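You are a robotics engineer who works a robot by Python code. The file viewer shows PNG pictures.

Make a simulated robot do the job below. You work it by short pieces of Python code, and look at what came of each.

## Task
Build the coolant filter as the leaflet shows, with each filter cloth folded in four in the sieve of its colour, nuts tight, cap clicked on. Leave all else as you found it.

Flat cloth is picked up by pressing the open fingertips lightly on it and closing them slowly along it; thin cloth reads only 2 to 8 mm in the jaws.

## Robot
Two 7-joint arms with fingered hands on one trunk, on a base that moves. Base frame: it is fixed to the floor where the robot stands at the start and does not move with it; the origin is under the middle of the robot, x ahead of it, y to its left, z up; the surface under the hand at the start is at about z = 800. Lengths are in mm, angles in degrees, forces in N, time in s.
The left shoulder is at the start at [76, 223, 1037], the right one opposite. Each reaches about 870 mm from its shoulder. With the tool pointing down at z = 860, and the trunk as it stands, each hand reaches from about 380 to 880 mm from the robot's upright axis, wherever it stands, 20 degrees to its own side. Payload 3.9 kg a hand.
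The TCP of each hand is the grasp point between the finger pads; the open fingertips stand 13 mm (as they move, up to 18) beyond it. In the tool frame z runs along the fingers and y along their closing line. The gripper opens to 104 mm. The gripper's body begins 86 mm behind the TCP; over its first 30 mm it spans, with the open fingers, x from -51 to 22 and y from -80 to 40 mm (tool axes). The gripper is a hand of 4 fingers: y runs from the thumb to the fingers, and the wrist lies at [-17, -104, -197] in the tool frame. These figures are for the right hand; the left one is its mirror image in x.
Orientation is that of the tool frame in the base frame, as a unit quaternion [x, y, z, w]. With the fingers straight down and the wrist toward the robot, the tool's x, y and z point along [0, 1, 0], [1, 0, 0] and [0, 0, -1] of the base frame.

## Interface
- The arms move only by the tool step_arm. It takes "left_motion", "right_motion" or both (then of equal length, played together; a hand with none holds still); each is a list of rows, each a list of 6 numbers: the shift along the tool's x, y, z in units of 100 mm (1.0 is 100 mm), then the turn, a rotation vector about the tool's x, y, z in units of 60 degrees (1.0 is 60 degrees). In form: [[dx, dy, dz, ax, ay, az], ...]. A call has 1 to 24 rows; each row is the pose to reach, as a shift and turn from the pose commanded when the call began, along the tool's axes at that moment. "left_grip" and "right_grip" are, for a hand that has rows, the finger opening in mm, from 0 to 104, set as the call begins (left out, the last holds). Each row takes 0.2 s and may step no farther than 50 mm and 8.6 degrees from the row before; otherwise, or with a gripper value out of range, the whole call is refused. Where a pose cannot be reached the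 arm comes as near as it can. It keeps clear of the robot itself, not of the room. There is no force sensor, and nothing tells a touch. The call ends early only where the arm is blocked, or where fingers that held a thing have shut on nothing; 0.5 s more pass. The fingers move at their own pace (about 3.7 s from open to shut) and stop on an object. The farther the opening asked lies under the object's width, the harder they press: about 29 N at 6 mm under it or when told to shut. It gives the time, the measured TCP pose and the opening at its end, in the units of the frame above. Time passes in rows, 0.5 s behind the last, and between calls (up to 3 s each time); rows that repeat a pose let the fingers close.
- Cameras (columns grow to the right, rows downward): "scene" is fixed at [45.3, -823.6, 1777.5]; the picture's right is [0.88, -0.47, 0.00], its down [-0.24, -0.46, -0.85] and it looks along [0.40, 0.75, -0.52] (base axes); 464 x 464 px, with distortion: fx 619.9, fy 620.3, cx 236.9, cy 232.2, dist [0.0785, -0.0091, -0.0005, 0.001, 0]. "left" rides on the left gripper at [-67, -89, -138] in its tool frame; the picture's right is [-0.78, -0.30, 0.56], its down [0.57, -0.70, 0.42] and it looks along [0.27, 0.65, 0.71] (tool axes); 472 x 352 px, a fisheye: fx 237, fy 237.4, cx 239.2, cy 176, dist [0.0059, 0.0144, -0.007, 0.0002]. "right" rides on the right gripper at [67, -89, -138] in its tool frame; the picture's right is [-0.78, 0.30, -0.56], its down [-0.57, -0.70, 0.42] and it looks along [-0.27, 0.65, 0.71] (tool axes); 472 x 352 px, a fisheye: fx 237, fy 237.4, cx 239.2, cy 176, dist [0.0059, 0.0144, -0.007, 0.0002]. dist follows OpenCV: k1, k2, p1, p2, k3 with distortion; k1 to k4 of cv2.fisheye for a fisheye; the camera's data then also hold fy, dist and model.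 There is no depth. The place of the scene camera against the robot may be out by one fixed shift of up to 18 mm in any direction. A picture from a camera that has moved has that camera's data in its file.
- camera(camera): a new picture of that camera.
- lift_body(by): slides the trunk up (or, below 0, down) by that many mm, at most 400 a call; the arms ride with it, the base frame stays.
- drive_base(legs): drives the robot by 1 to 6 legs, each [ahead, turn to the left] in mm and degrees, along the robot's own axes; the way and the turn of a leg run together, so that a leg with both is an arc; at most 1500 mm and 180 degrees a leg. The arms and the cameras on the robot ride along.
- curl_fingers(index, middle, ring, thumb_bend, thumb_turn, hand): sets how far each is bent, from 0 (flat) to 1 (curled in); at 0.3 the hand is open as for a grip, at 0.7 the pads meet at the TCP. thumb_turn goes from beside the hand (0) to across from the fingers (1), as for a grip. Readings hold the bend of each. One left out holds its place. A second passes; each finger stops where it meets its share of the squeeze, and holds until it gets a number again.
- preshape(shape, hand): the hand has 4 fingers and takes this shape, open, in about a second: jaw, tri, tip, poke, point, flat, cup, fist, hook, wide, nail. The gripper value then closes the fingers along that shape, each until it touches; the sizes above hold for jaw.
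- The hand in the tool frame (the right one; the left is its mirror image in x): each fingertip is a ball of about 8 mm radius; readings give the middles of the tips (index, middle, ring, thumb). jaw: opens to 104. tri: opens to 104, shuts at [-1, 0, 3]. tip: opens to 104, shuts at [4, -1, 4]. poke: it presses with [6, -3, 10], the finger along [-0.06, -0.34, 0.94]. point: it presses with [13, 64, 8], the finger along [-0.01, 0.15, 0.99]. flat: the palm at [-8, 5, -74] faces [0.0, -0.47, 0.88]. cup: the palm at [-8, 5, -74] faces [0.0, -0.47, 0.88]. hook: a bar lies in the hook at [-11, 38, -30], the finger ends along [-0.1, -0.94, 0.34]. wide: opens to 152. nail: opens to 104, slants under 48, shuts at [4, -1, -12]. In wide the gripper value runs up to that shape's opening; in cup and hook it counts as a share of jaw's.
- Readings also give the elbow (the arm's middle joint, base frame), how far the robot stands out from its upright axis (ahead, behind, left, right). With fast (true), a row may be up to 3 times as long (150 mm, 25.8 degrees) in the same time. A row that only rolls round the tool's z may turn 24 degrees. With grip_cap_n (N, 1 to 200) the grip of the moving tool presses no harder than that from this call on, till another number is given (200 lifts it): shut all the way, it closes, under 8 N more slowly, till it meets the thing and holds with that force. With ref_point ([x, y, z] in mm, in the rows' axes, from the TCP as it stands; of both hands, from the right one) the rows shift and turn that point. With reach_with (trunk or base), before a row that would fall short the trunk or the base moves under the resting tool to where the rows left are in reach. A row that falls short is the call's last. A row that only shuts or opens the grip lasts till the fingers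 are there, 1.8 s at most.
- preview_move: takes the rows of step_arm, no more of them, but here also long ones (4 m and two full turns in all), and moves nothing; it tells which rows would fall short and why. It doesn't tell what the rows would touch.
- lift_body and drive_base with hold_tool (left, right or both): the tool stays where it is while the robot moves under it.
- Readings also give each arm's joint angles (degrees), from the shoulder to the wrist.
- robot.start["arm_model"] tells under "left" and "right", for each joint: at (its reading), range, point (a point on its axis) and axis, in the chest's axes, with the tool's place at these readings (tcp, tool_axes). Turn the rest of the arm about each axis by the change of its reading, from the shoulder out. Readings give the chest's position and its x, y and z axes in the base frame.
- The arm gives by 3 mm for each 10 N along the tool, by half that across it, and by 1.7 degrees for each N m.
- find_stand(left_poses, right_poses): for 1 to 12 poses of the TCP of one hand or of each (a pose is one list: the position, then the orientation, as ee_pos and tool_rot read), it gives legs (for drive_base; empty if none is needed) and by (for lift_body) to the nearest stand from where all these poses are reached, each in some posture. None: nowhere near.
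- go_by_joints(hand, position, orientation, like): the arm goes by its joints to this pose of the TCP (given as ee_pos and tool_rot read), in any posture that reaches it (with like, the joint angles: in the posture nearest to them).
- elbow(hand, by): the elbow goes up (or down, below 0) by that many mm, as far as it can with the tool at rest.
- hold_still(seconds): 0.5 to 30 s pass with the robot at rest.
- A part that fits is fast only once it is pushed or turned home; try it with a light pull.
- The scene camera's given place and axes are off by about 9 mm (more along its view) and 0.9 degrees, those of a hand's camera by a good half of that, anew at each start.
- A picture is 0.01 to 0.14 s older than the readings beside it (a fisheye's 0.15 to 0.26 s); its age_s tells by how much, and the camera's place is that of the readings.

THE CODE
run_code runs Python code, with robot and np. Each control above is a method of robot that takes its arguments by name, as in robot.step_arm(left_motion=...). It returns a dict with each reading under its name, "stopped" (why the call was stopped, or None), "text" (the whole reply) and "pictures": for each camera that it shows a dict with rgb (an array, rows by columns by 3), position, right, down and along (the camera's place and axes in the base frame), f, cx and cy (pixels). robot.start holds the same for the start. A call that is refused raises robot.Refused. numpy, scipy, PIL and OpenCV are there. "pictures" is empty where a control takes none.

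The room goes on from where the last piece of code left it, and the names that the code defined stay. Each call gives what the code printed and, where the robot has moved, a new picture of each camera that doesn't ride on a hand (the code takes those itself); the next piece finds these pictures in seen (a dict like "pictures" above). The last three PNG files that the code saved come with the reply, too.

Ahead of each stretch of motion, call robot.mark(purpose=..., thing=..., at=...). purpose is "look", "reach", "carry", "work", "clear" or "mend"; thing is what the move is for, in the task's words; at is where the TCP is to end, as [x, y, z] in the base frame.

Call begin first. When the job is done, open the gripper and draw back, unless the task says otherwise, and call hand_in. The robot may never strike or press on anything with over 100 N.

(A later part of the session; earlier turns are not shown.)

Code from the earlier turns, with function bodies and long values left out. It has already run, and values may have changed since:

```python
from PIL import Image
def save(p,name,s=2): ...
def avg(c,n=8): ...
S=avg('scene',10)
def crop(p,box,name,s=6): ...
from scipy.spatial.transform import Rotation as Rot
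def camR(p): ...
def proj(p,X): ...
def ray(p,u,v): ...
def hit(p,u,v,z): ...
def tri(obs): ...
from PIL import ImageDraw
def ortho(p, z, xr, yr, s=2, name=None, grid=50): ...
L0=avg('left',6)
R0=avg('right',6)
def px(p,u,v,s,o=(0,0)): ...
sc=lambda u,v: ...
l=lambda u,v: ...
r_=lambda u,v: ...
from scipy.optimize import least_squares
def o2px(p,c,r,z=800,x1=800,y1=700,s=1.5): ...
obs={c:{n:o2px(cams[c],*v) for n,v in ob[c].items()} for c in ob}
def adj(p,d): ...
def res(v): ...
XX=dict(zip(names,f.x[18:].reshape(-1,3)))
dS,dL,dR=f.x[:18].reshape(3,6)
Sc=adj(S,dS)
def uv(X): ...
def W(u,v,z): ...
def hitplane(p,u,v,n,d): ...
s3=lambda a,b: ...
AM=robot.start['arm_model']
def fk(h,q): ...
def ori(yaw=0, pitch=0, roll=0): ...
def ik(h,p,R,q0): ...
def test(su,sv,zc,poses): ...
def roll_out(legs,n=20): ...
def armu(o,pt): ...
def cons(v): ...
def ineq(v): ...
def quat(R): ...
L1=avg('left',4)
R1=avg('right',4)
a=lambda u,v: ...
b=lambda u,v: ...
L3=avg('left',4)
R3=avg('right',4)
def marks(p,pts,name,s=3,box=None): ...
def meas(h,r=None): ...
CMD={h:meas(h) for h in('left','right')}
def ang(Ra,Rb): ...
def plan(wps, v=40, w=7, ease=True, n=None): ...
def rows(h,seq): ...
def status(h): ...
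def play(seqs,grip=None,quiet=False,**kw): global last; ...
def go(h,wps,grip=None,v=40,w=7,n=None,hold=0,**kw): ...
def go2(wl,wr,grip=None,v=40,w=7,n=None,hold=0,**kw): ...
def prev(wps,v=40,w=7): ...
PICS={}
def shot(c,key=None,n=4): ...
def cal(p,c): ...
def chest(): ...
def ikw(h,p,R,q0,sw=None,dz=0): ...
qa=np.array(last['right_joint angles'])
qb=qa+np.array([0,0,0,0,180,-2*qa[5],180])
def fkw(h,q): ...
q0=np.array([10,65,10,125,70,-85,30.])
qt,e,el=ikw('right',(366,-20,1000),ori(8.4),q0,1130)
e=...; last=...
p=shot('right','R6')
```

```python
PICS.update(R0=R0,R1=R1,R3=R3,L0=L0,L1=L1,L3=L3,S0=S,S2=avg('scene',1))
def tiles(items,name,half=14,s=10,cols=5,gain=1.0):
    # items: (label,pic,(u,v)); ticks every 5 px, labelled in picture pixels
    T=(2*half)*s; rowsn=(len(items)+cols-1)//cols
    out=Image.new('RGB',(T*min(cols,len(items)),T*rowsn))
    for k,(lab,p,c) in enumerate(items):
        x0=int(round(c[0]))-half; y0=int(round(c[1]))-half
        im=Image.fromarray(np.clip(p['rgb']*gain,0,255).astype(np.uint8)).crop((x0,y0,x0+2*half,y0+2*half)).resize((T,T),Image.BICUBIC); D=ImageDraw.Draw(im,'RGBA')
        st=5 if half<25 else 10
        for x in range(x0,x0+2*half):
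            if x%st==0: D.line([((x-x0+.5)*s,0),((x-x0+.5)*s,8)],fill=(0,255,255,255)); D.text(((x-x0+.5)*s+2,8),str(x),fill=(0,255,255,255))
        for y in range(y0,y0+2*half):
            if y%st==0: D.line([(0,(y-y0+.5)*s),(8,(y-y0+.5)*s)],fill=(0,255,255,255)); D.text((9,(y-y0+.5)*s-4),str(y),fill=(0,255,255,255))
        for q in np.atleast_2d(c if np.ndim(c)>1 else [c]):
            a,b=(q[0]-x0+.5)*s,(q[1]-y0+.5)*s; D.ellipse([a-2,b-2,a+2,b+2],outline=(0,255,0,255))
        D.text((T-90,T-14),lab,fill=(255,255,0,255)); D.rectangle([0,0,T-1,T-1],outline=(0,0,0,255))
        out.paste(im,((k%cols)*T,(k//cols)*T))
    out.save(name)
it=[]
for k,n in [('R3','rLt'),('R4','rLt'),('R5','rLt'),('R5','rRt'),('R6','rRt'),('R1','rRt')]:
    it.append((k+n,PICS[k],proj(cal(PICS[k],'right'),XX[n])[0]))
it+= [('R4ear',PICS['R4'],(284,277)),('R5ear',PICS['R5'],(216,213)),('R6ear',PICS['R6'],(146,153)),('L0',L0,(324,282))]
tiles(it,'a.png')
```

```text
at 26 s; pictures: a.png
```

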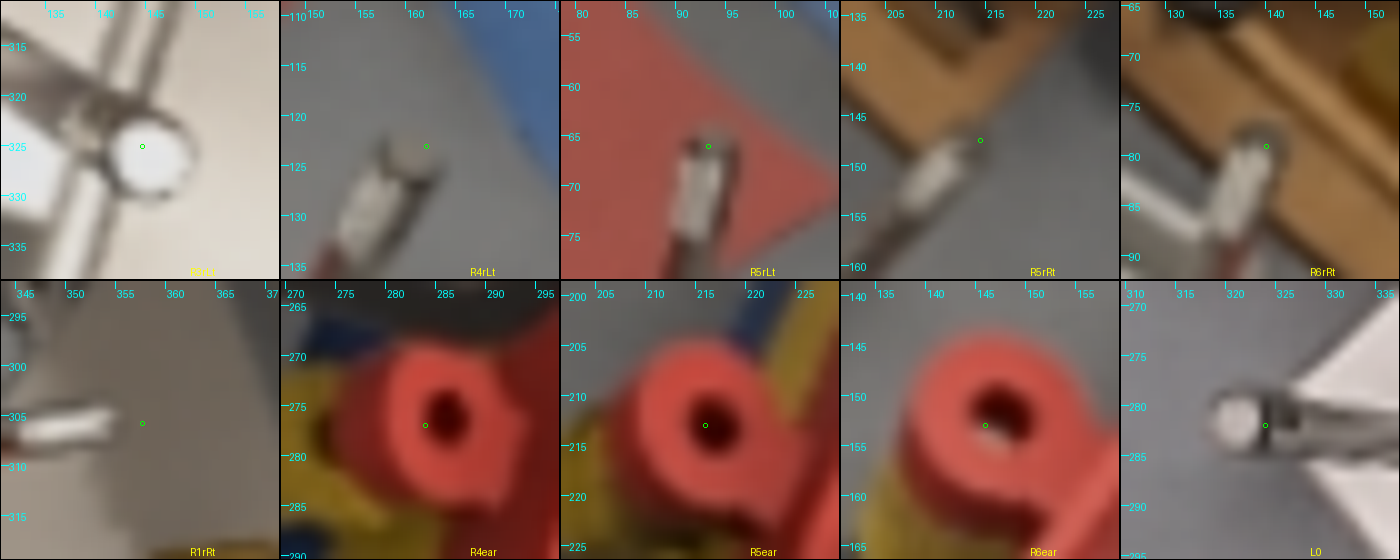

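```python
def P3(d,s=3,o=(0,0)): return {n:np.array([(v[0]+.5)/s-.5+o[0],(v[1]+.5)/s-.5+o[1]]) for n,v in d.items()}
OBS={'S0':{n:v for n,v in obs['S'].items() if n not in('shelf','leaf')},'L0':{n:v for n,v in obs['L'].items() if n not in('shelf','leaf')},'R0':dict(obs['R'])}
OBS['S0'].update(P3(dict(s1=(493,202),s2=(789,478),s3=(358,711),s4=(85,396),earL=(270,296),earR=(609,650),noz=(909,271),eL=(737,195),eR=(1093,501),lid1=(925,141),lid2=(1229,379),lid3=(879,579),bNR=(527,187)),6,(150,290)))
OBS['R3']=P3(dict(red=(370,617),b1=(511,716),b3=(306,490),b2=(623,470),n1=(719,646),w1=(708,730),t1=(488,778),t2=(783,887),rLt=(438,979),rLb=(383,942),lid4=(890,923),lid3=(1033,968),noz=(1023,835),s1=(972,993),bNL=(603,716),bNR=(818,860),redFL=(24,343),yNL=(41,317),yFR=(387,301)))
OBS['R4']=P3(dict(red=(452,320),b1=(548,404),b3=(422,240),n1=(720,403),w1=(705,456),t1=(530,420),t4=(353,666),t3=(672,848),rLt=(483,373),rLb=(420,500),eR=(1022,720),earL=(859,830),bNL=(621,428),redNR=(133,603),redFL=(218,116),yNL=(232,105),yFR=(488,148),s4=(858,1000),s2=(1076,826)))
OBS['R5']=P3(dict(red=(318,211),b1=(399,278),b3=(305,155),n1=(565,277),n2=(611,346),cap=(672,366),w1=(545,320),t1=(370,280),t2=(580,423),t3=(457,642),t4=(187,462),rLt=(280,197),rLb=(261,337),rRt=(639,442),rRb=(558,534),eL=(720,442),lid4=(698,535),earL=(651,639),s4=(627,800),s3=(886,939),bNL=(468,298),redNR=(25,421),redFL=(140,64),yNL=(155,55),yFR=(378,79)))
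OBS['R6']=P3(dict(red=(205,107),n1=(432,153),n2=(467,213),cap=(536,233),w1=(402,190),t1=(229,153),t3=(253,467),t4=(31,301),rLt=(117,52),rLb=(113,200),rRt=(419,235),rRb=(374,371),eL=(585,309),noz=(722,367),s1=(567,361),s4=(372,606),s3=(722,826),earL=(443,456),bNL=(331,174),bNR=(481,309),lid1=(646,274)))
OBS['R1']=P3(dict(redNR=(523,595),redFL=(703,266),redNL=(417,245),yNL=(709,263),rRt=(1068,917),rRb=(927,932),eL=(1044,875),noz=(1115,965),cap=(1040,797),bNR=(983,862),lid4=(1003,952)))
OBS['L3']=P3(dict(red=(1236,379),redFL=(1006,554),redNL=(1183,832),yNL=(990,545),yFR=(1024,338),b3=(1151,396),b1=(1299,330),n1=(1281,213),n2=(1341,198),cap=(1342,167),w1=(1326,236),bNL=(1309,283)))
OBS['S0'].update({n:o2px(Sc,*v,x1=850,y1=900,s=1.3) for n,v in dict(redNR=(622,714),redFL=(260,422),redNL=(294,752),yNL=(245,405),yFR=(416,187)).items()})
CAMOF=lambda k:{'S':'scene','L':'left','R':'right'}[k[0]]
def wadj(p,e,piv):
    q=dict(p); R=Rot.from_rotvec(np.radians(e[3:])).as_matrix()
    q['position']=piv+R@(np.array(p['position'])-piv)+e[:3]
    for a in('right','down','along'): q[a]=R@np.array(p[a])
    return q
def toolcam(h):
    # nominal camera in the tool frame, exact from a picture
    p=PICS['R0' if h=='right' else 'L0']; t,R=meas(h,robot.start); q=dict(p)
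    q['position']=R.T@(np.array(p['position'])-t)
    for a in('right','down','along'): q[a]=R.T@np.array(p[a])
    return q
TC={h:toolcam(h) for h in('left','right')}
TIPS={'right':[([11.9,59.8,3.2],(748,478)),([-10.5,59.5,4.3],(808,516)),([9.3,20.7,4.0],(724,571)),([-11,22.8,4.1],(781,607))],'left':[([-12.9,59.3,3.3],(667,471)),([11.2,60.5,3.7],(607,515))]}
for h in TIPS:
    for X,o in TIPS[h]: print(h,((proj(TC[h],X)[0]+.5)*3-.5).round(0),o)
def BA(tipw=1.0):
    ks=list(OBS); nm=sorted({n for k in ks for n in OBS[k]}); nk=len(ks)
    X0=np.array([XX[n] if n in XX else (tri([(cal(PICS[k],CAMOF(k)),*OBS[k][n]) for k in ks if n in OBS[k]])[0] if n!='earR' else [470,-105,870]) for n in nm])
    def res(v):
        D=dict(zip(('scene','left','right'),v[:18].reshape(3,6))); E=v[18:18+6*nk].reshape(-1,6); X=dict(zip(nm,v[18+6*nk:].reshape(-1,3))); out=[]
        for k,e in zip(ks,E):
            q=adj(PICS[k],D[CAMOF(k)]); q=wadj(q,e,np.array(q['position'])); ns=list(OBS[k])
            w=np.array([1.2 if n[0]=='t' else 0.5 for n in ns])[:,None]
            out+=list(((proj(q,[X[n] for n in ns])-np.array([OBS[k][n] for n in ns]))/w).ravel())
            sg=[.01]*6 if k[0]=='S' else ([4,4,2,.25,.25,.5] if k[1] in '01' else [2,2,2,.25,.25,.3])
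            out+=list(e/sg)
        for c in D: out+=list(D[c][:3]/(15 if c=='scene' else 3))+list(D[c][3:]/(0.7 if c=='scene' else 0.4))
        for h in TIPS:
            q=adj(TC[h],D[h])
            for Xt,o in TIPS[h]: out+=list((proj(q,Xt)[0]-((np.array(o)+.5)/3-.5))/1.5*tipw)
        for g in (['t1','t2','t3','t4'],['lid1','lid2','lid3','lid4','eL','eR'],['rLt','rRt'],['rLb','rRb'],['n1','n2'],['red','b1','b2','b3','redNR','redFL','redNL','yNL','yFR'],['s1','s2','s3','s4'],['earL','earR'],['bNL','bNR']):
            zz=np.array([X[n][2] for n in g]); out+=list((zz-zz.mean())/0.4)
        for a,b in (('rLt','rLb'),('rRt','rRb')): out+=list((X[a]-X[b])[:2]/0.3)
        return np.array(out)
    f=least_squares(res,np.r_[dS,dL,dR,np.zeros(6*nk),X0.ravel()],loss='soft_l1',max_nfev=25)
    v=f.x; print('cost',f.cost,len(f.fun)); print(v[:18].reshape(3,6).round(2))
    E=dict(zip(ks,v[18:18+6*nk].reshape(-1,6)))
    for k in ks: print(k,E[k].round(2))
    return v[:18].reshape(3,6),E,dict(zip(nm,v[18+6*nk:].reshape(-1,3)))
np.set_printoptions(suppress=True,linewidth=150)
D,E,X2=BA()
for n in X2: print(n,X2[n].round(1),uv(X2[n]))
```

```text
right [747. 488.] (748, 478)
right [800. 533.] (808, 516)
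right [713. 593.] (724, 571)
right [772. 627.] (781, 607)
left [693. 482.] (667, 471)
left [633. 526.] (607, 515)
cost 67.83087219685791 475
[[14.78 18.98  2.03 -0.4  -0.21 -0.01]
 [ 5.95  1.64  4.1  -0.36  0.33 -0.36]
 [-3.56  4.39 -5.19 -0.09  0.34  0.38]]
S0 [ 0. -0. -0. -0.  0.  0.]
L0 [-0.6   1.88 -0.75 -0.04  0.12  0.17]
R0 [-1.68  1.74 -0.12  0.12  0.02 -0.13]
R3 [ 0.1   0.14  0.43  0.01  0.11 -0.24]
R4 [-0.41 -0.09  0.07 -0.06 -0.49 -0.11]
R5 [-0.16 -0.23  0.65 -0.08  0.04  0.05]
R6 [ 0.13 -0.76  0.11 -0.04 -0.02  0.16]
R1 [ 1.05  0.58 -0.03  0.07 -0.06 -0.16]
L3 [ 0.51  0.08 -0.17 -0.01 -0.05  0.11]
b1 [549.9 364.7 800.6] [591.8 291.9 800.6]
b2 [717.9 392.  800.6] [761.9 297.6 800.6]
b3 [572.7 513.7 800.5] [633.4 436.7 800.5]
bNL [579.  325.  803.6] [615.6 248.8 803.6]
bNR [580.7 168.2 803.5] [597.4  93.  803.5]
cap [657.5 189.3 820.4] [676.3 104.2 820.4]
eL [651.5 124.4 803.4] [662.   40.6 803.4]
eR [678.7 -76.3 803.4] [ 663.5 -162.   803.4]
earL [439.5  94.8 863.1] [448.   38.2 863.1]
earR [ 466.6 -105.8  863.1] [ 449.4 -164.3  863.1]
lid1 [735.8 119.4 803.3] [745.   24.9 803.3]
lid2 [759.5 -47.7 803.3] [ 747.3 -143.8  803.3]
lid3 [593.2 -70.9 803.2] [ 579.4 -145.7  803.2]
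lid4 [569.6  96.1 803.2] [577.2  22.9 803.2]
n1 [646.2 293.  821.7] [678.2 208.5 821.7]
n2 [623.3 229.4 821.7] [647.4 148.4 821.7]
noz [664.7  23.7 838.3] [662.3 -60.9 838.3]
rLb [425.4 362.2 828.5] [468.  305.2 828.5]
rLt [425.4 362.2 928.1] [468.  305.2 928.1]
rRb [470.1 164.1 828.8] [487.2 103.1 828.8]
rRt [470.  164.3 928. ] [487.1 103.2 928. ]
red [544.4 446.9 800.7] [596.8 374.1 800.7]
redFL [516.7 691.3 800.7] [600.3 620.  800.7]
redNL [267.8 665.  800.7] [350.2 625.6 800.7]
redNR [296.6 418.6 800.6] [347.4 377.5 800.6]
s1 [525.6  89.7 876.1] [532.8  22.2 876.1]
s2 [549.7 -78.1 876.2] [ 535.3 -147.3  876.2]
s3 [ 380.4 -102.5  876.3] [ 364.3 -150.   876.3]
s4 [358.2  66.3 876.4] [363.7  20.2 876.4]
t1 [510.7 361.3 826.2] [552.5 293.5 826.2]
t2 [545.8 201.5 826.3] [566.9 130.5 826.3]
t3 [384.3 164.1 826.2] [402.1 113.9 826.2]
t4 [348.3 326.1 826.2] [386.9 279.2 826.2]
w1 [602.8 274.8 816.1] [632.8 196.  816.1]
yFR [697.6 572.8 800.7] [764.8 479.5 800.7]
yNL [532.2 699.5 800.7] [616.8 626.2 800.7]
at 26 s; pictures: none, as the robot has not moved
```

```python
D,E,X2=BA(0.4)
dS,dL,dR=D; XX.update(X2)
c=(XX['s1']+XX['s2']+XX['s3']+XX['s4'])/4; print(c)
yaw=8.0; f_=np.array([np.cos(np.radians(yaw)),np.sin(np.radians(yaw)),0])
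g=c-82.5*f_; g[2]=c[2]-8; print(g)
robot.mark(purpose="reach",thing="red sieve",at=[float(x) for x in g])
go('right',[(g+[0,0,50],ori(yaw)),(g+[0,0,22],ori(yaw))],v=30)
p=shot('right','R7')
pts={n:XX[n] for n in ['s1','s2','s3','s4','earL','rRt','rRb']}; pts['g']=g+[0,0,8]
marks(cal(p,'right'),pts,'a.png')
```

```text
cost 66.03569718433292 475
[[15.64 18.03  0.99 -0.4  -0.21 -0.01]
 [ 4.84  1.25  3.98 -0.35  0.33 -0.37]
 [-2.64  3.7  -5.3  -0.1   0.34  0.37]]
S0 [ 0. -0. -0. -0.  0.  0.]
L0 [-0.42  1.28 -0.75 -0.04  0.13  0.16]
R0 [-1.53  1.84 -0.12  0.12  0.02 -0.13]
R3 [ 0.14  0.37  0.42  0.02  0.11 -0.24]
R4 [-0.46 -0.01  0.07 -0.05 -0.49 -0.11]
R5 [-0.21 -0.2   0.66 -0.07  0.04  0.05]
R6 [ 0.09 -0.76  0.12 -0.04 -0.02  0.16]
R1 [ 0.93  0.29 -0.03  0.07 -0.06 -0.16]
L3 [ 0.56 -0.06 -0.19 -0.03 -0.05  0.1 ]
[454.28936972  -6.40837929 876.95879448]
[372.59225405 -17.89016012 868.95879448]
right p=[373.4 -17.7 891.1] uv=[368.1 -65.  891.1] err=[0.8 0.2 0.1] aerr=0.1 gap=29.6 q=[-42.3, 74.3, 24.1, 134.6, 55.1, -50.7, 30.3] elbow=[-65.0, -148.9, 1113.0]
at 28 s; pictures: scene, a.png
```

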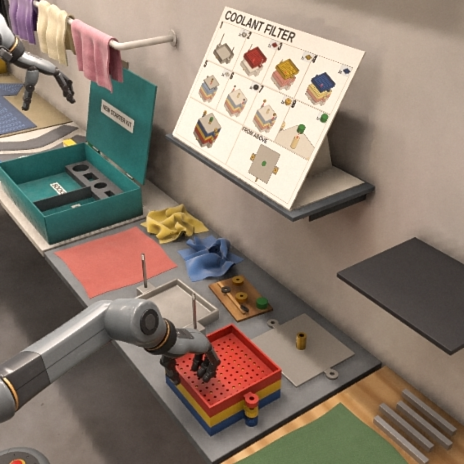

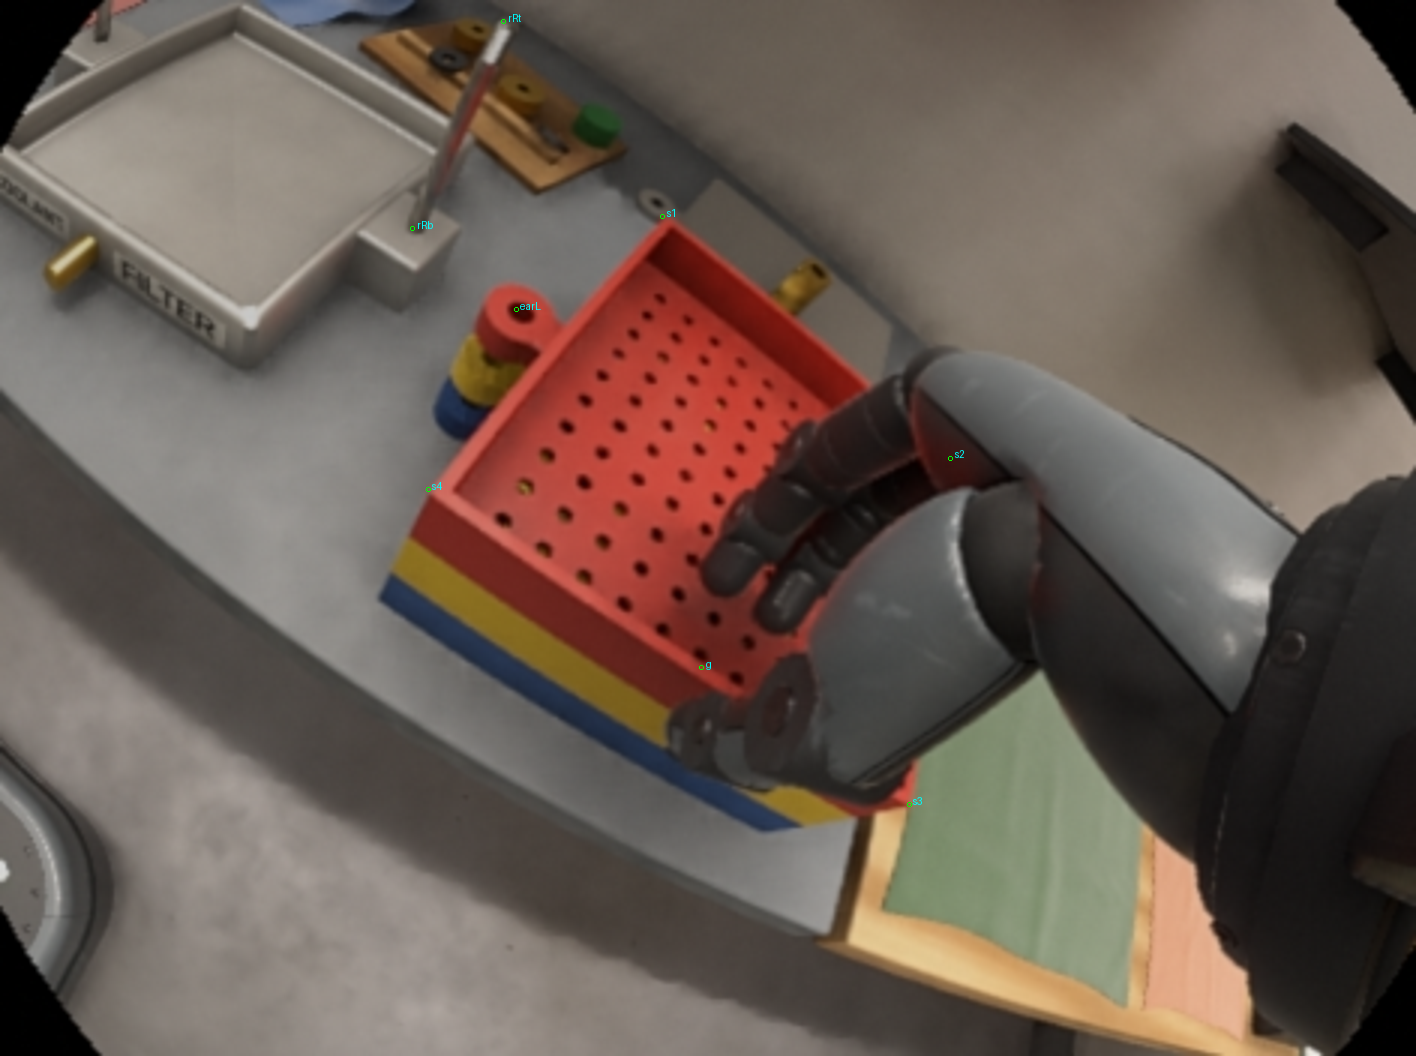

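```python
go('right',(g+[-1.0,-1.0,0],ori(yaw)),v=12)
shot('right','R8')
def grip(h,gv,n=1,**kw):
    hs=[h] if isinstance(h,str) else h
    return play({x:[CMD[x]]*n for x in hs},{x:gv for x in hs},**kw)
grip('right',0,2)
print(last['right_fingertips'])
shot('right','R9')
robot.mark(purpose="carry",thing="red sieve",at=[367,245,846])
go('right',(g+[-1,-1,45],ori(yaw)),v=15)
print(last['right_fingertips'],last['time_s'])
p=shot('right','R10'); save(PICS['R9'],'a.png',3); save(p,'b.png',3)
```

```text
right p=[372.5 -19.  869.4] uv=[367.1 -66.2 869.4] err=[ 0.9 -0.1  0.4] aerr=0.2 gap=29.6 q=[-41.4, 73.8, 19.5, 133.2, 51.5, -48.1, 30.9] elbow=[-64.0, -148.0, 1107.0]
right p=[372.5 -18.9 868.5] uv=[367.1 -66.1 868.5] err=[ 0.9 -0.  -0.5] aerr=0.2 gap=0.0 q=[-41.4, 73.7, 19.3, 133.1, 51.4, -48.0, 30.9] elbow=[-64.0, -148.0, 1107.0]
[[6.5, 7.4, 1.7], [-12.1, 6.1, 4.0], [-30.1, 4.8, 0.3], [-0.2, -8.0, 2.2]]
right p=[371.5 -19.2 913.3] uv=[366.  -66.2 913.3] err=[-0.1 -0.3 -0.7] aerr=0.2 gap=0.0 q=[-43.7, 74.2, 29.3, 135.8, 59.2, -53.3, 28.9] elbow=[-67.9, -149.1, 1119.0]
[[7.1, 8.4, 3.6], [-12.1, 6.1, 4.0], [-30.1, 4.8, 0.3], [-0.4, -7.2, 1.5]] 31.9
at 32 s; pictures: scene, a.png, b.png
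```

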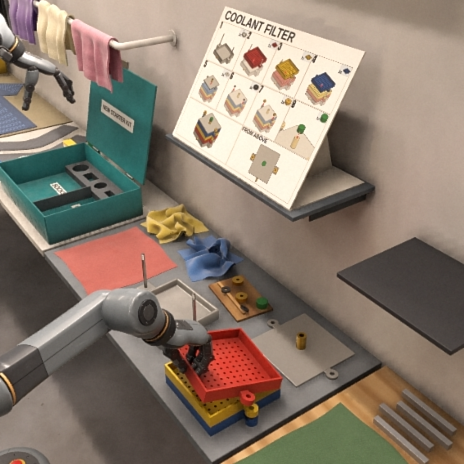

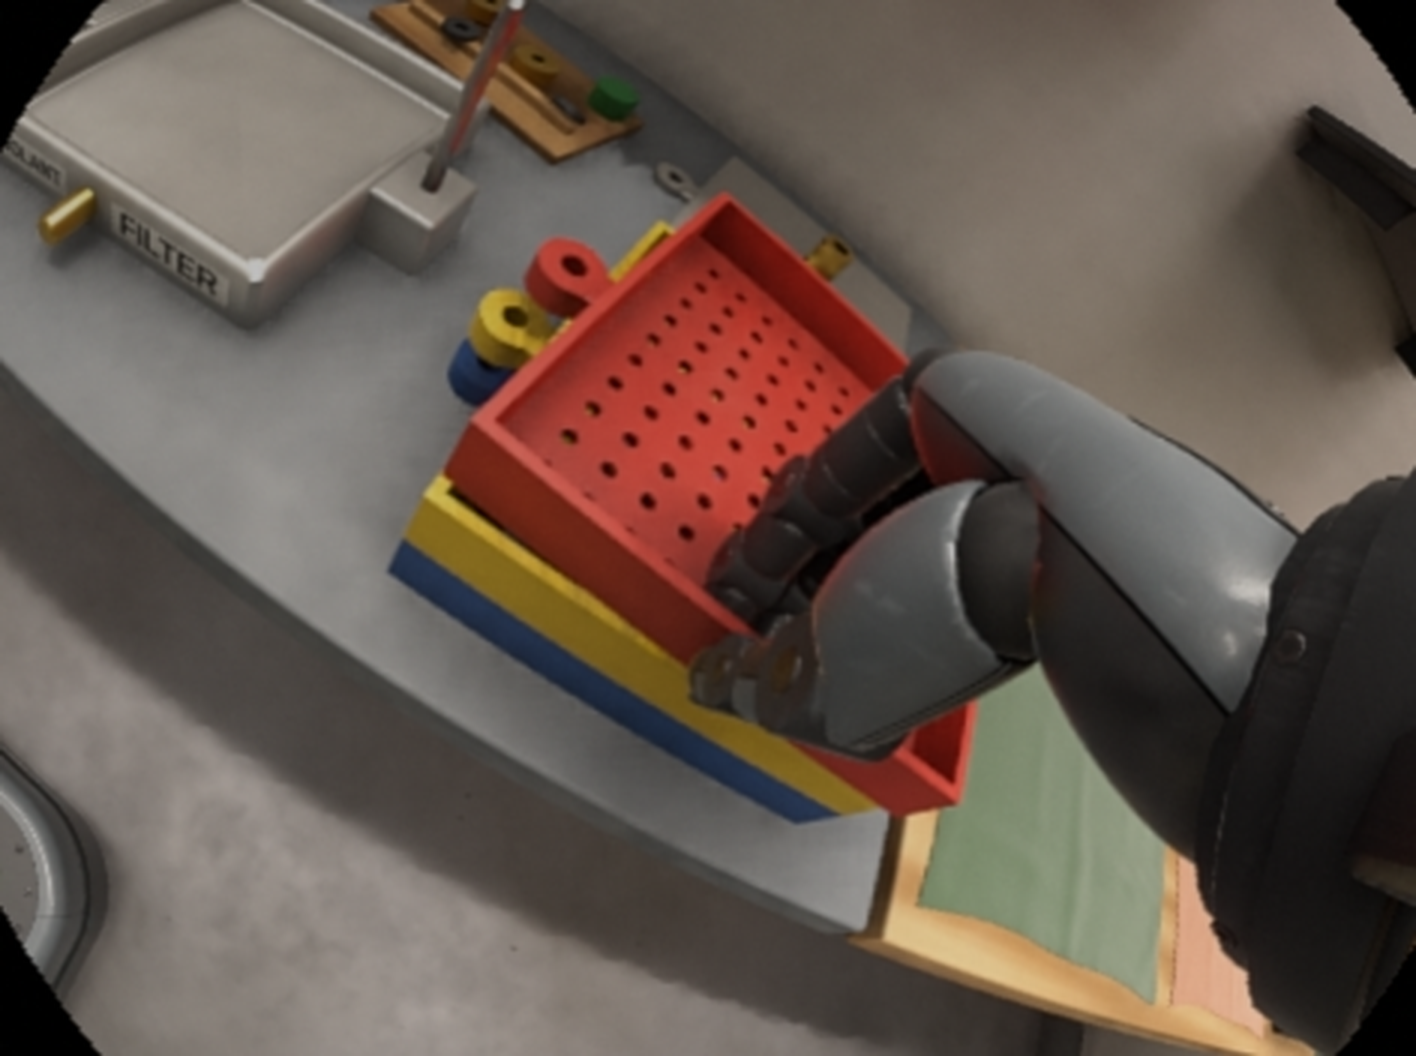

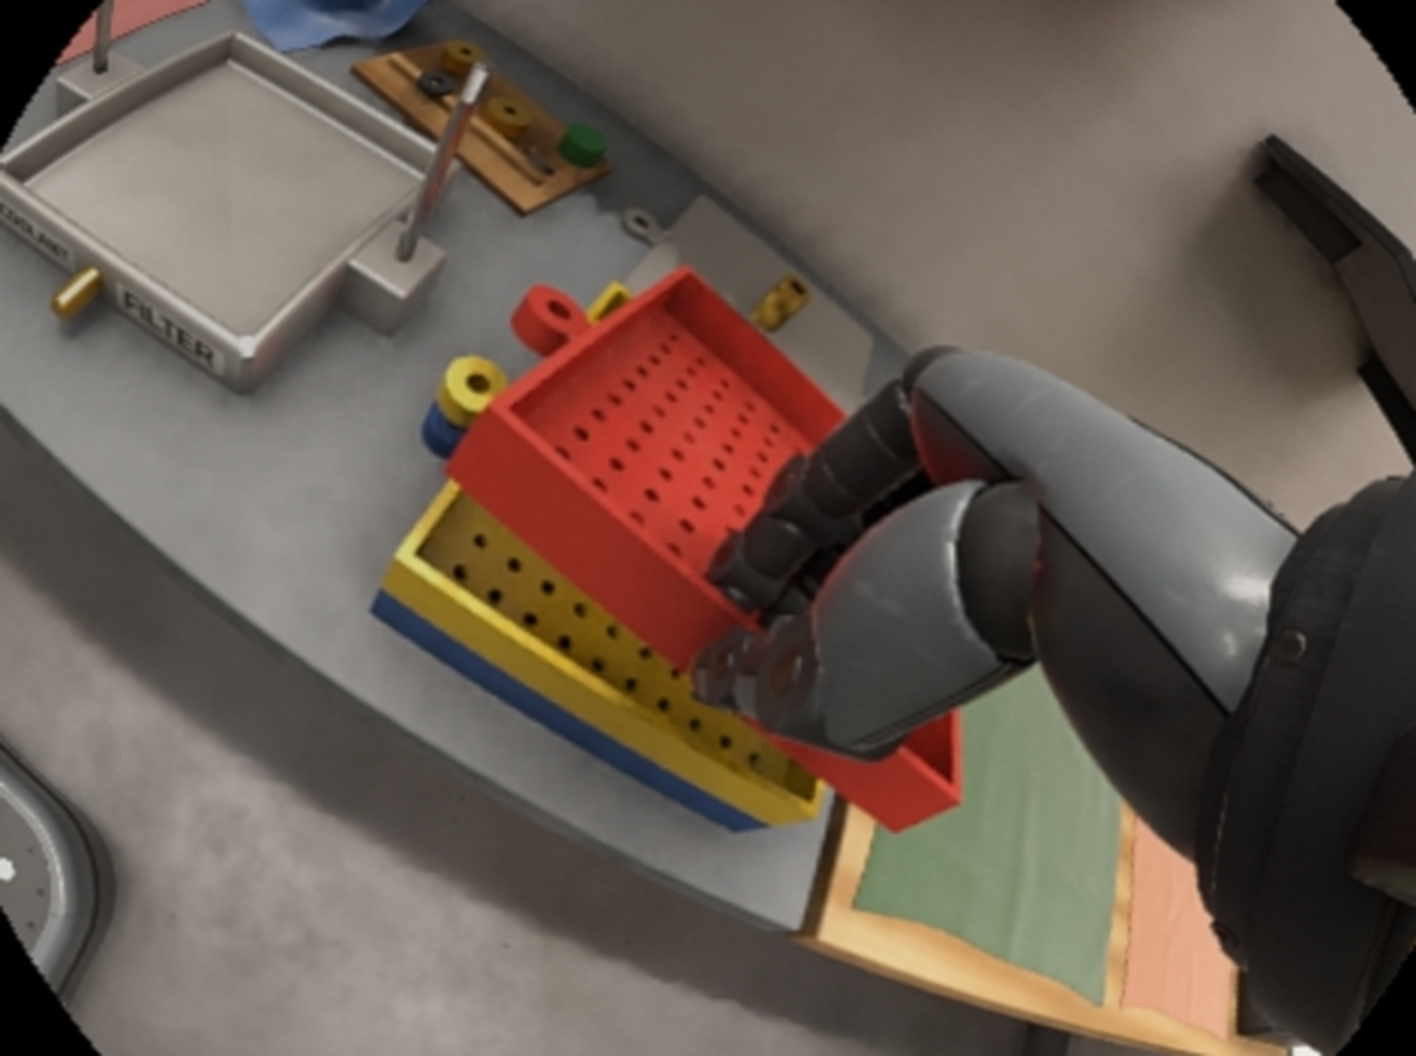

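```python
HS=85.0; HH=25.3; ER=101.4
SV=dict(s1=(HS,HS,HH),s2=(HS,-HS,HH),s3=(-HS,-HS,HH),s4=(-HS,HS,HH),b1=(HS,HS,0),b2=(HS,-HS,0),b3=(-HS,-HS,0),b4=(-HS,HS,0),earL=(0,ER,12),earR=(0,-ER,12))
def T_of(v): return np.array(v[:3]),Rot.from_euler('ZYX',v[3:6],degrees=True).as_matrix()
def pnp(views,model,v0):
    def f(v):
        t,R=T_of(v); o=[]
        for p,ob_ in views:
            ns=list(ob_); o+=list((proj(p,np.array([model[n] for n in ns])@R.T+t)-np.array([ob_[n] for n in ns])).ravel())
        return np.array(o)
    s=least_squares(f,v0,loss='soft_l1'); return s.x,np.sqrt(np.mean(s.fun**2))
v9=pnp([(cal(PICS['R9'],'right'),P3(dict(s1=(725,191),s4=(473,417),s3=(959,800),earL=(574,265),b4=(445,474),b3=(897,814))))],SV,[454,-6,852,8,0,0]); print(v9)
v10=pnp([(cal(PICS['R10'],'right'),P3(dict(s1=(686,267),s4=(494,402),s3=(960,801),earL=(560,311),b4=(446,467),b3=(897,831))))],SV,[454,-6,872,8,10,0]); print(v10)
t,R=T_of(v10[0]); tp,Rp=meas('right')
for n in SV: print(n,(R@SV[n]+t).round(1),'tool',(Rp.T@(R@SV[n]+t-tp)).round(1))
qn=np.array(last['right_joint angles'])
for dz in (0,100):
  for p_,yw in (((372,-19,900),8),((372,-19,965),8),((367,120,965),15),((367,245,965),18),((367,245,850),18)):
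    q,e,el=ikw('right',p_,ori(yw,24),qn,1100+dz,dz); print(dz,p_,round(e,1),q.round(0),el.round(0))
```

```text
(array([457.12864049, -13.6069772 , 851.01726705,   3.60045868,  -0.00815317,   0.2936965 ]), np.float64(0.28099023046911475))
(array([450.59422107, -17.76097406, 875.32891487,   1.02927204,  14.69677494,   0.26397799]), np.float64(0.37652151441418924))
s1 [537.8  68.7 878.6] tool [ 64.3 176.8  34.5]
s2 [ 540.6 -101.3  877.9] tool [-104.5  156.4   35.1]
s3 [ 376.2 -104.2  921. ] tool [-84.9  -7.   -7.8]
s4 [373.4  65.7 921.7] tool [83.9 13.5 -8.3]
b1 [531.4  68.7 854.1] tool [ 65.1 170.5  59. ]
b2 [ 534.2 -101.3  853.4] tool [-103.7  150.    59.6]
b3 [ 369.8 -104.2  896.5] tool [-84.  -13.3  16.7]
b4 [367.   65.7 897.3] tool [84.7  7.1 16.1]
earL [451.9  83.6 887.4] tool [90.8 93.8 25.9]
earR [ 455.3 -119.1  886.5] tool [-110.5   69.4   26.6]
0 (372, -19, 900) 0.0 [-55.  63.  20. 135.  18. -20.  47.] [-137. -123. 1100.]
0 (372, -19, 965) 3.6 [-63.  66.  36. 141.  33. -23.  43.] [-139. -129. 1139.]
0 (367, 120, 965) 23.4 [-63.  90.  26. 141. -15. -24.  98.] [ -42. -154. 1196.]
0 (367, 245, 965) 29.9 [-63. 126.  33. 141. -14. -44. 124.] [ 114. -101. 1272.]
0 (367, 245, 850) 0.0 [ 22.  81. -73. 138. -29. -53. 101.] [ 101. -134. 1100.]
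100 (372, -19, 900) 0.0 [-46.  71.   4. 110. -76.  -5. 142.] [ -90. -140. 1200.]
100 (372, -19, 965) 0.0 [-54.  65.  12. 128.  -3. -14.  65.] [-126. -128. 1200.]
100 (367, 120, 965) 0.0 [-38.  76.  -9. 137. -23. -28.  85.] [ -58. -147. 1200.]
100 (367, 245, 965) 0.0 [ 19.  82. -67. 141. -26. -53.  98.] [  93. -137. 1200.]
100 (367, 245, 850) 0.0 [  49.   71. -111.  121.  -41.  -58.  127.] [ 178.  -95. 1200.]
at 32 s; pictures: none, as the robot has not moved
```

```python
def rel(v,h='right'):
    t,R=T_of(v); tp,Rp=meas(h); return Rp.T@(t-tp),Rp.T@R
REL=rel(v10[0])
def hand_for(t,yaw,REL,pitch=0,roll=0):
    R=Rot.from_euler('ZYX',[yaw,pitch,roll],degrees=True).as_matrix(); Rp=R@REL[1].T; return np.array(t,float)-Rp@REL[0],Rp
rodc=(XX['rLt']+XX['rRt'])/2; d=XX['rLt']-XX['rRt']; ryaw=np.degrees(np.arctan2(-d[0],d[1])); print(rodc,ryaw,np.linalg.norm(d))
wp=[hand_for([452,-12,900],3,REL),hand_for([450,30,942],6,REL),hand_for([448,150,945],10,REL),hand_for([rodc[0],rodc[1],938],ryaw,REL),hand_for([rodc[0],rodc[1],828],ryaw,REL)]
for p_,R_ in wp:
    for dz in (0,60):
        q,e,el=ikw('right',p_,R_,qn,1100+dz,dz); print(dz,p_.round(0),round(e,1),q.round(0),el.round(0))
prev({'right':wp})
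```

```text
[448.51271239 263.18337432 928.83015378] 12.710872615543085 202.97862280233068
0 [366. -16. 917.] 0.0 [-52.  64.  28. 140.  42. -37.  29.] [-123. -129. 1100.]
60 [366. -16. 917.] 0.0 [-51.  67.  15. 134.  26. -28.  39.] [-112. -133. 1160.]
0 [364.  21. 959.] 20.3 [-63.  78.  40. 141.  46. -31.  40.] [ -89. -147. 1173.]
60 [364.  21. 959.] 0.9 [-52.  70.  21. 141.  31. -33.  39.] [-106. -138. 1175.]
0 [363. 135. 962.] 39.5 [-63. 102.  33. 141.  10. -29.  84.] [  10. -148. 1226.]
60 [363. 135. 962.] 4.4 [-63. 104.  23. 141.  -7. -32.  98.] [  18. -147. 1287.]
0 [364. 244. 955.] 31.7 [-63. 129.  39. 141.   9. -41. 108.] [ 124.  -92. 1278.]
60 [364. 244. 955.] 4.6 [-20. -20. -23. 141. -15. -76. -18.] [-71. 238. 954.]
0 [364. 244. 845.] 0.0 [ 25.  80. -70. 141. -10. -55.  87.] [ 111. -130. 1100.]
60 [364. 244. 845.] 0.0 [ 38.  77. -90. 131. -21. -53. 101.] [ 142. -116. 1160.]
14 rows; right hand would fall short: row 4, 5, 6, 7, 8, 9, 10, 11, 12, 14 (row 4: joint 1, 4 at its end (1 is at the shoulder); short by 4.0 mm and 0.0 degrees; another posture of the arm reaches the last pose; with reach_with the robot looks for a place from which the rows are in reach)
right fingertips at the last pose, as now bent (base frame): [[371.0, 253.0, 842.0], [375.0, 236.0, 842.0], [380.0, 217.0, 847.0], [359.0, 242.0, 841.0]]
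at 32 s; pictures: scene
```

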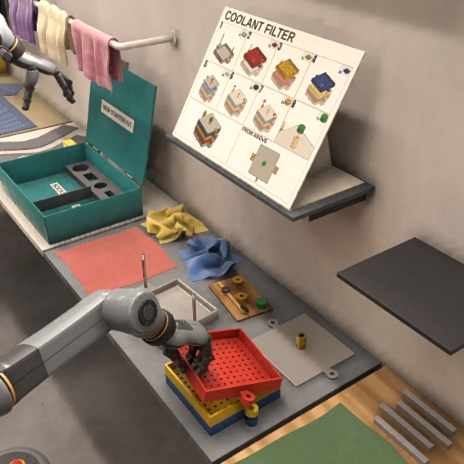

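```python
robot.mark(purpose="carry",thing="red sieve",at=[364,244,845])
last=robot.lift_body(by=80); print(last['stopped'])
for h in CMD: CMD[h]=meas(h)
print(status('right'),last['chest position'],last['right_fingertips'])
p=shot('right','R11'); marks(cal(p,'right'),{n:meas('right')[0]+meas('right')[1]@(REL[0]+REL[1]@SV[n]) for n in SV},'a.png')
wp=[hand_for([452,100,968],7,REL),hand_for([rodc[0],rodc[1],945],ryaw,REL),hand_for([rodc[0],rodc[1],828],ryaw,REL)]
prev({'right':wp})
```

```text
None
right p=[372.5 -19.4 993.6] uv=[367.  -66.6 993.6] err=[0. 0. 0.] aerr=0.0 gap=0.0 q=[-44.2, 74.8, 30.2, 135.9, 59.4, -53.2, 29.3] elbow=[-67.3, -149.2, 1199.0] [-92.9, 348.0, 1233.4] [[7.3, 8.4, 3.8], [-12.1, 6.1, 4.0], [-29.7, 6.0, 0.2], [0.4, -5.4, 2.3]]
12 rows; right hand would fall short: row 10, 11, 12 (row 10: joint 1, 2 at its end (1 is at the shoulder); short by 20.0 mm and 0.0 degrees; another posture of the arm reaches the last pose; with reach_with the robot looks for a place from which the rows are in reach)
right fingertips at the last pose, as now bent (base frame): [[370.0, 254.0, 843.0], [373.0, 236.0, 843.0], [379.0, 218.0, 848.0], [358.0, 244.0, 842.0]]
at 34 s; pictures: scene, a.png
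```

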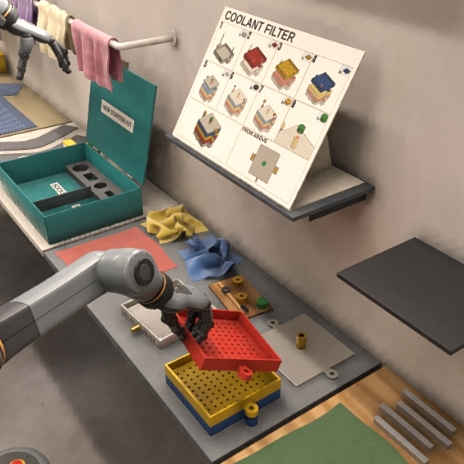

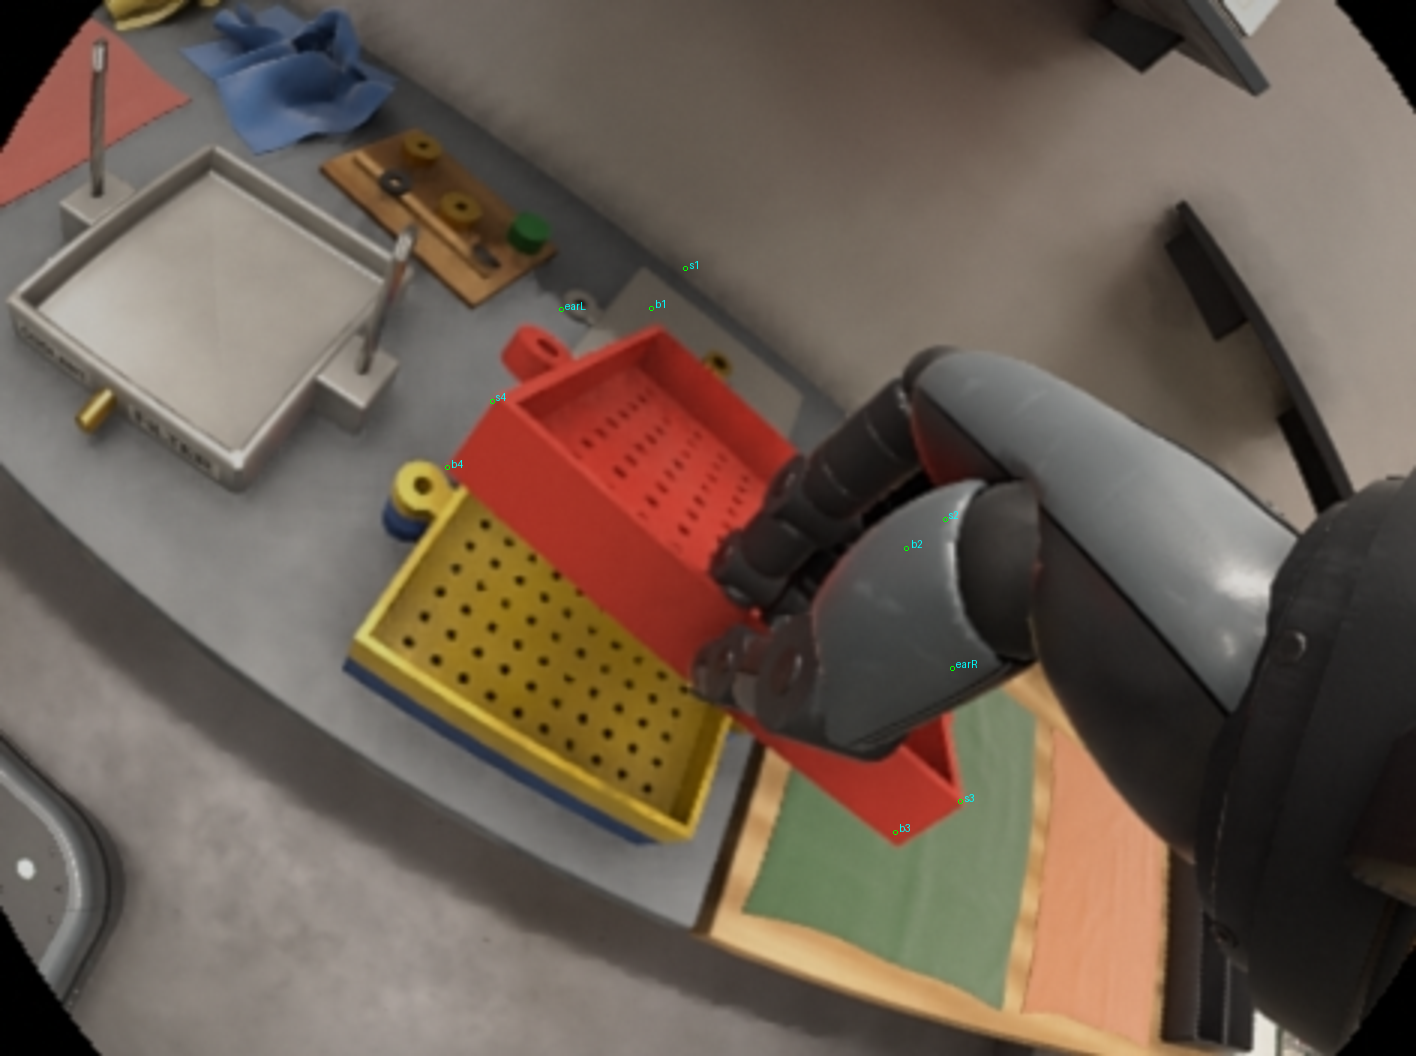

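```python
v11=pnp([(cal(PICS['R11'],'right'),P3(dict(s1=(662,325),s4=(499,398),s3=(964,800),earL=(546,349),b4=(451,465),b3=(897,848))))],SV,[454,-6,940,1,25,0]); print(v11)
t,R=T_of(v11[0]); tp,Rp=meas('right')
for n in SV: print(n,(R@SV[n]+t).round(1),'tool',(Rp.T@(R@SV[n]+t-tp)).round(1))
vy=pnp([(cal(PICS['R11'],'right'),P3(dict(s4=(354,636),s3=(693,839),earL=(423,485)))),(cal(PICS['R10'],'right'),P3(dict(s4=(394,556),s3=(818,821),earL=(479,382),s1=(619,282))))],SV,[454,-6,826,8,0,0]); print('yellow',vy)
p=shot('scene'); crop(p,(150,280,310,440),'a.png',7); crop(PICS['R11'],(200,150,330,270),'b.png',8)
```

```text
(array([445.51318589, -22.66987306, 942.70536962,  -2.57766279,  24.07728817,  -2.27730202]), np.float64(0.7340844464046238))
s1 [535.8  59.3 928. ] tool [ 56.3 172.4  65.4]
s2 [ 530.9 -110.5  934.2] tool [-111.4  144.8   59.7]
s3 [ 375.9 -103.5 1003.5] tool [-83.9  -7.9  -9.7]
s4 [380.8  66.3 997.4] tool [83.8 19.7 -4. ]
b1 [525.5  58.7 904.9] tool [ 57.2 162.1  88.5]
b2 [ 520.6 -111.1  911.1] tool [-110.5  134.5   82.8]
b3 [ 365.5 -104.1  980.5] tool [-83.  -18.2  13.4]
b4 [370.4  65.7 974.3] tool [84.7  9.4 19.1]
earL [453.3  78.9 950. ] tool [86.7 93.3 43.4]
earR [ 447.5 -123.7  957.3] tool [-113.3   60.4   36.6]
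yellow (array([453.58815527,  -7.55566542, 830.60567063,   7.20923284,  -0.61825554,  -0.60456971]), np.float64(0.4320347051860447))
at 34 s; pictures: a.png, b.png
```

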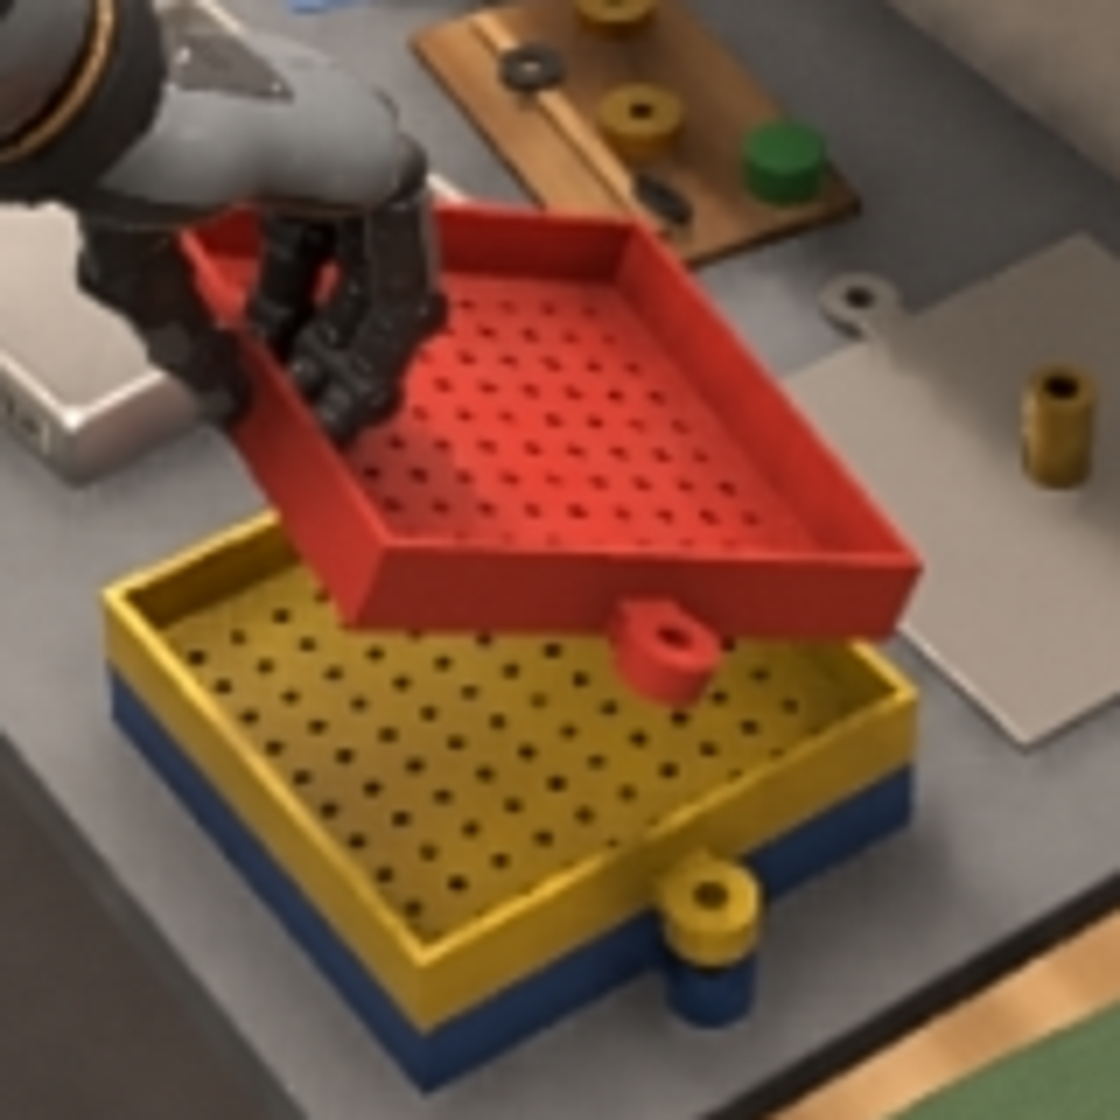

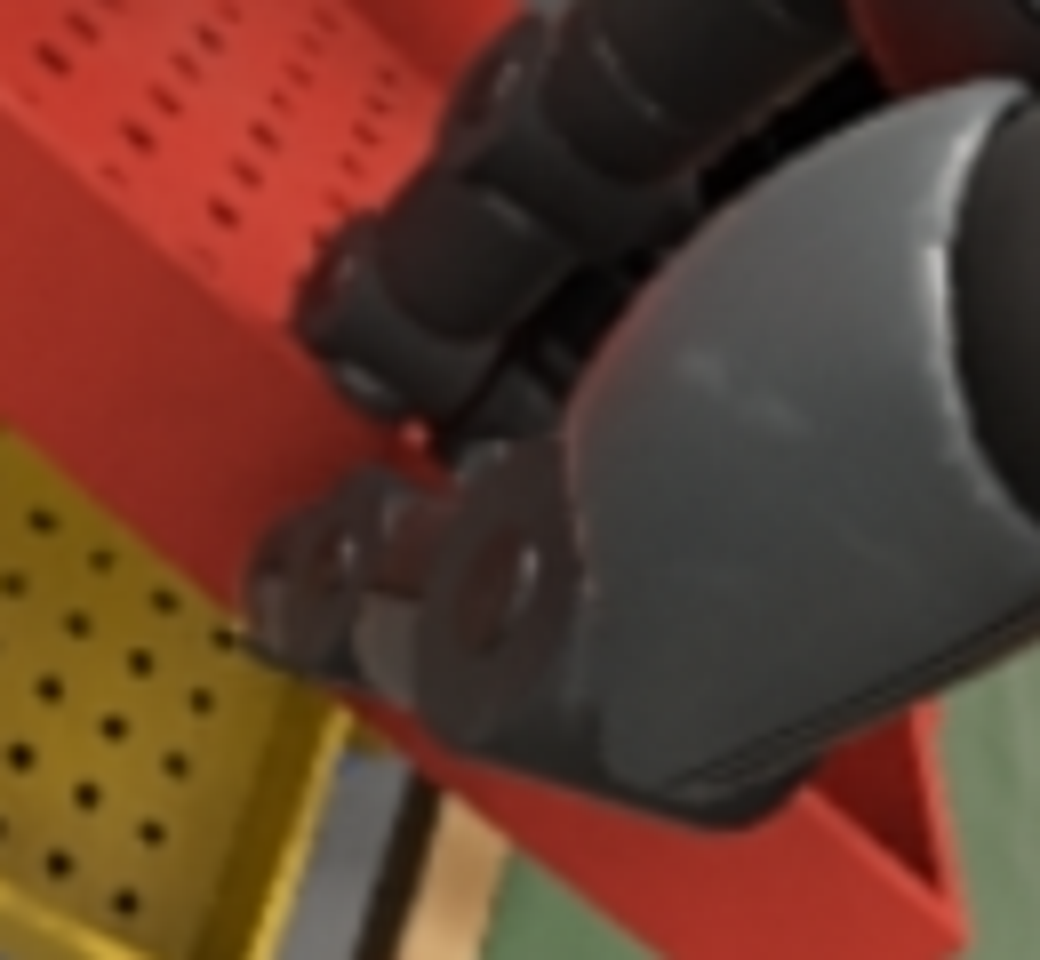

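```python
REL=rel(v11[0])
Rb=chest()[1]
def trace(h,path,q0,dx=0,dz=0,ez=-70):
    out=[];q=q0
    for p_,R_ in path:
        q,e,el=ikw(h,np.array(p_)-Rb[:,0]*dx,R_,q,chest()[0][2]+dz+ez,dz); out.append((e,q))
    return out
path=[hand_for([454,-6,940],3,REL),hand_for([452,100,950],7,REL),hand_for([rodc[0],rodc[1],940],ryaw,REL),hand_for([rodc[0],rodc[1],880],ryaw,REL),hand_for([rodc[0],rodc[1],828],ryaw,REL)]
path2=[hand_for([454,-6,940],8,REL),hand_for([454,-6,870],8,REL),hand_for([454,-6,801],8,REL)]
for dx,dz in ((0,0),(0,50),(-50,0),(-80,0),(-100,-60),(-120,-80)):
    print(dx,dz)
    for pa in (path,path2):
        for e,q in trace('right',pa,np.array(last['right_joint angles']),dx,dz,-100): print('  ',round(e,1),q.round(0))
```

```text
0 0
   0.0 [-50.  54.  17. 137.  32. -23.  21.]
   0.9 [-46.  66.   3. 141.  -2. -26.  56.]
   8.3 [ -1.  74. -46. 141. -22. -47.  80.]
   0.0 [  6.  74. -60. 133. -33. -46.  92.]
   0.0 [ 18.  73. -76. 124. -42. -46. 106.]
   0.0 [-49.  54.  22. 136.  54. -24.   1.]
   0.0 [-47.  58.   7. 126.  36. -11.  14.]
   0.4 [-39.  55.  -5. 112.   9.  -1.  35.]
0 50
   0.0 [-48.  57.   7. 128.  12. -14.  38.]
   0.0 [-42.  63.  -6. 133. -14. -22.  63.]
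   0.0 [  4.  74. -57. 135. -31. -46.  89.]
   0.0 [ 17.  73. -75. 124. -42. -46. 106.]
   0.0 [ 31.  69. -94. 114. -49. -50. 120.]
   0.0 [-48.  56.  12. 129.  43. -15.   7.]
   0.3 [-41.  57.  -3. 114.   3.  -1.  42.]
   0.9 [-34.  51.  -9. 107.  29.  -1.  10.]
-50 0
   0.0 [-40.  62.  11. 130.  26. -23.  33.]
   0.0 [-31.  67.  -4. 136.   6. -30.  53.]
   0.0 [ 11.  73. -50. 136. -13. -47.  78.]
   0.0 [ 17.  72. -64. 127. -26. -44.  92.]
   0.0 [ 26.  71. -78. 118. -36. -43. 106.]
   0.0 [-40.  62.  15. 129.  46. -23.  13.]
   0.0 [-36.  65.  -1. 117.  18.  -9.  37.]
   0.6 [-28.  58. -11. 104.  -5.  -1.  53.]
-80 0
   0.0 [-33.  66.   6. 125.  24. -24.  38.]
   0.0 [-22.  70.  -9. 131.   8. -31.  55.]
   0.0 [ 17.  72. -52. 131.  -9. -46.  77.]
   0.0 [ 23.  71. -66. 122. -22. -42.  91.]
   0.0 [ 31.  69. -79. 113. -33. -41. 106.]
   0.0 [-33.  65.  10. 124.  44. -23.  18.]
   0.0 [-28.  68.  -7. 112.  12.  -8.  46.]
   0.7 [-21.  60. -16.  99.  -9.  -1.  60.]
-100 -60
   0.0 [-28.  66.  13. 128.  39. -34.  29.]
   0.0 [-17.  70.  -1. 135.  24. -40.  44.]
   0.0 [ 19.  70. -42. 135.   7. -51.  66.]
   0.0 [ 21.  70. -54. 128.  -6. -45.  77.]
   0.0 [ 26.  70. -65. 121. -18. -41.  89.]
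   0.0 [-28.  66.  17. 127.  53. -33.  14.]
   0.0 [-27.  68.   4. 120.  40. -21.  22.]
   0.0 [-21.  70. -14. 105.  -4.  -5.  65.]
-120 -80
   0.0 [-22.  68.  13. 127.  42. -37.  28.]
   0.0 [-10.  70.  -2. 133.  30. -43.  42.]
   0.0 [ 23.  68. -40. 133.  13. -53.  62.]
   0.0 [ 24.  69. -51. 127.   0. -46.  72.]
   0.0 [ 27.  69. -62. 120. -11. -41.  83.]
   0.0 [-22.  67.  16. 125.  55. -36.  14.]
   0.0 [-22.  69.   4. 119.  44. -24.  21.]
   0.0 [-18.  71. -13. 109.  19. -11.  44.]
at 34 s; pictures: none, as the robot has not moved
```

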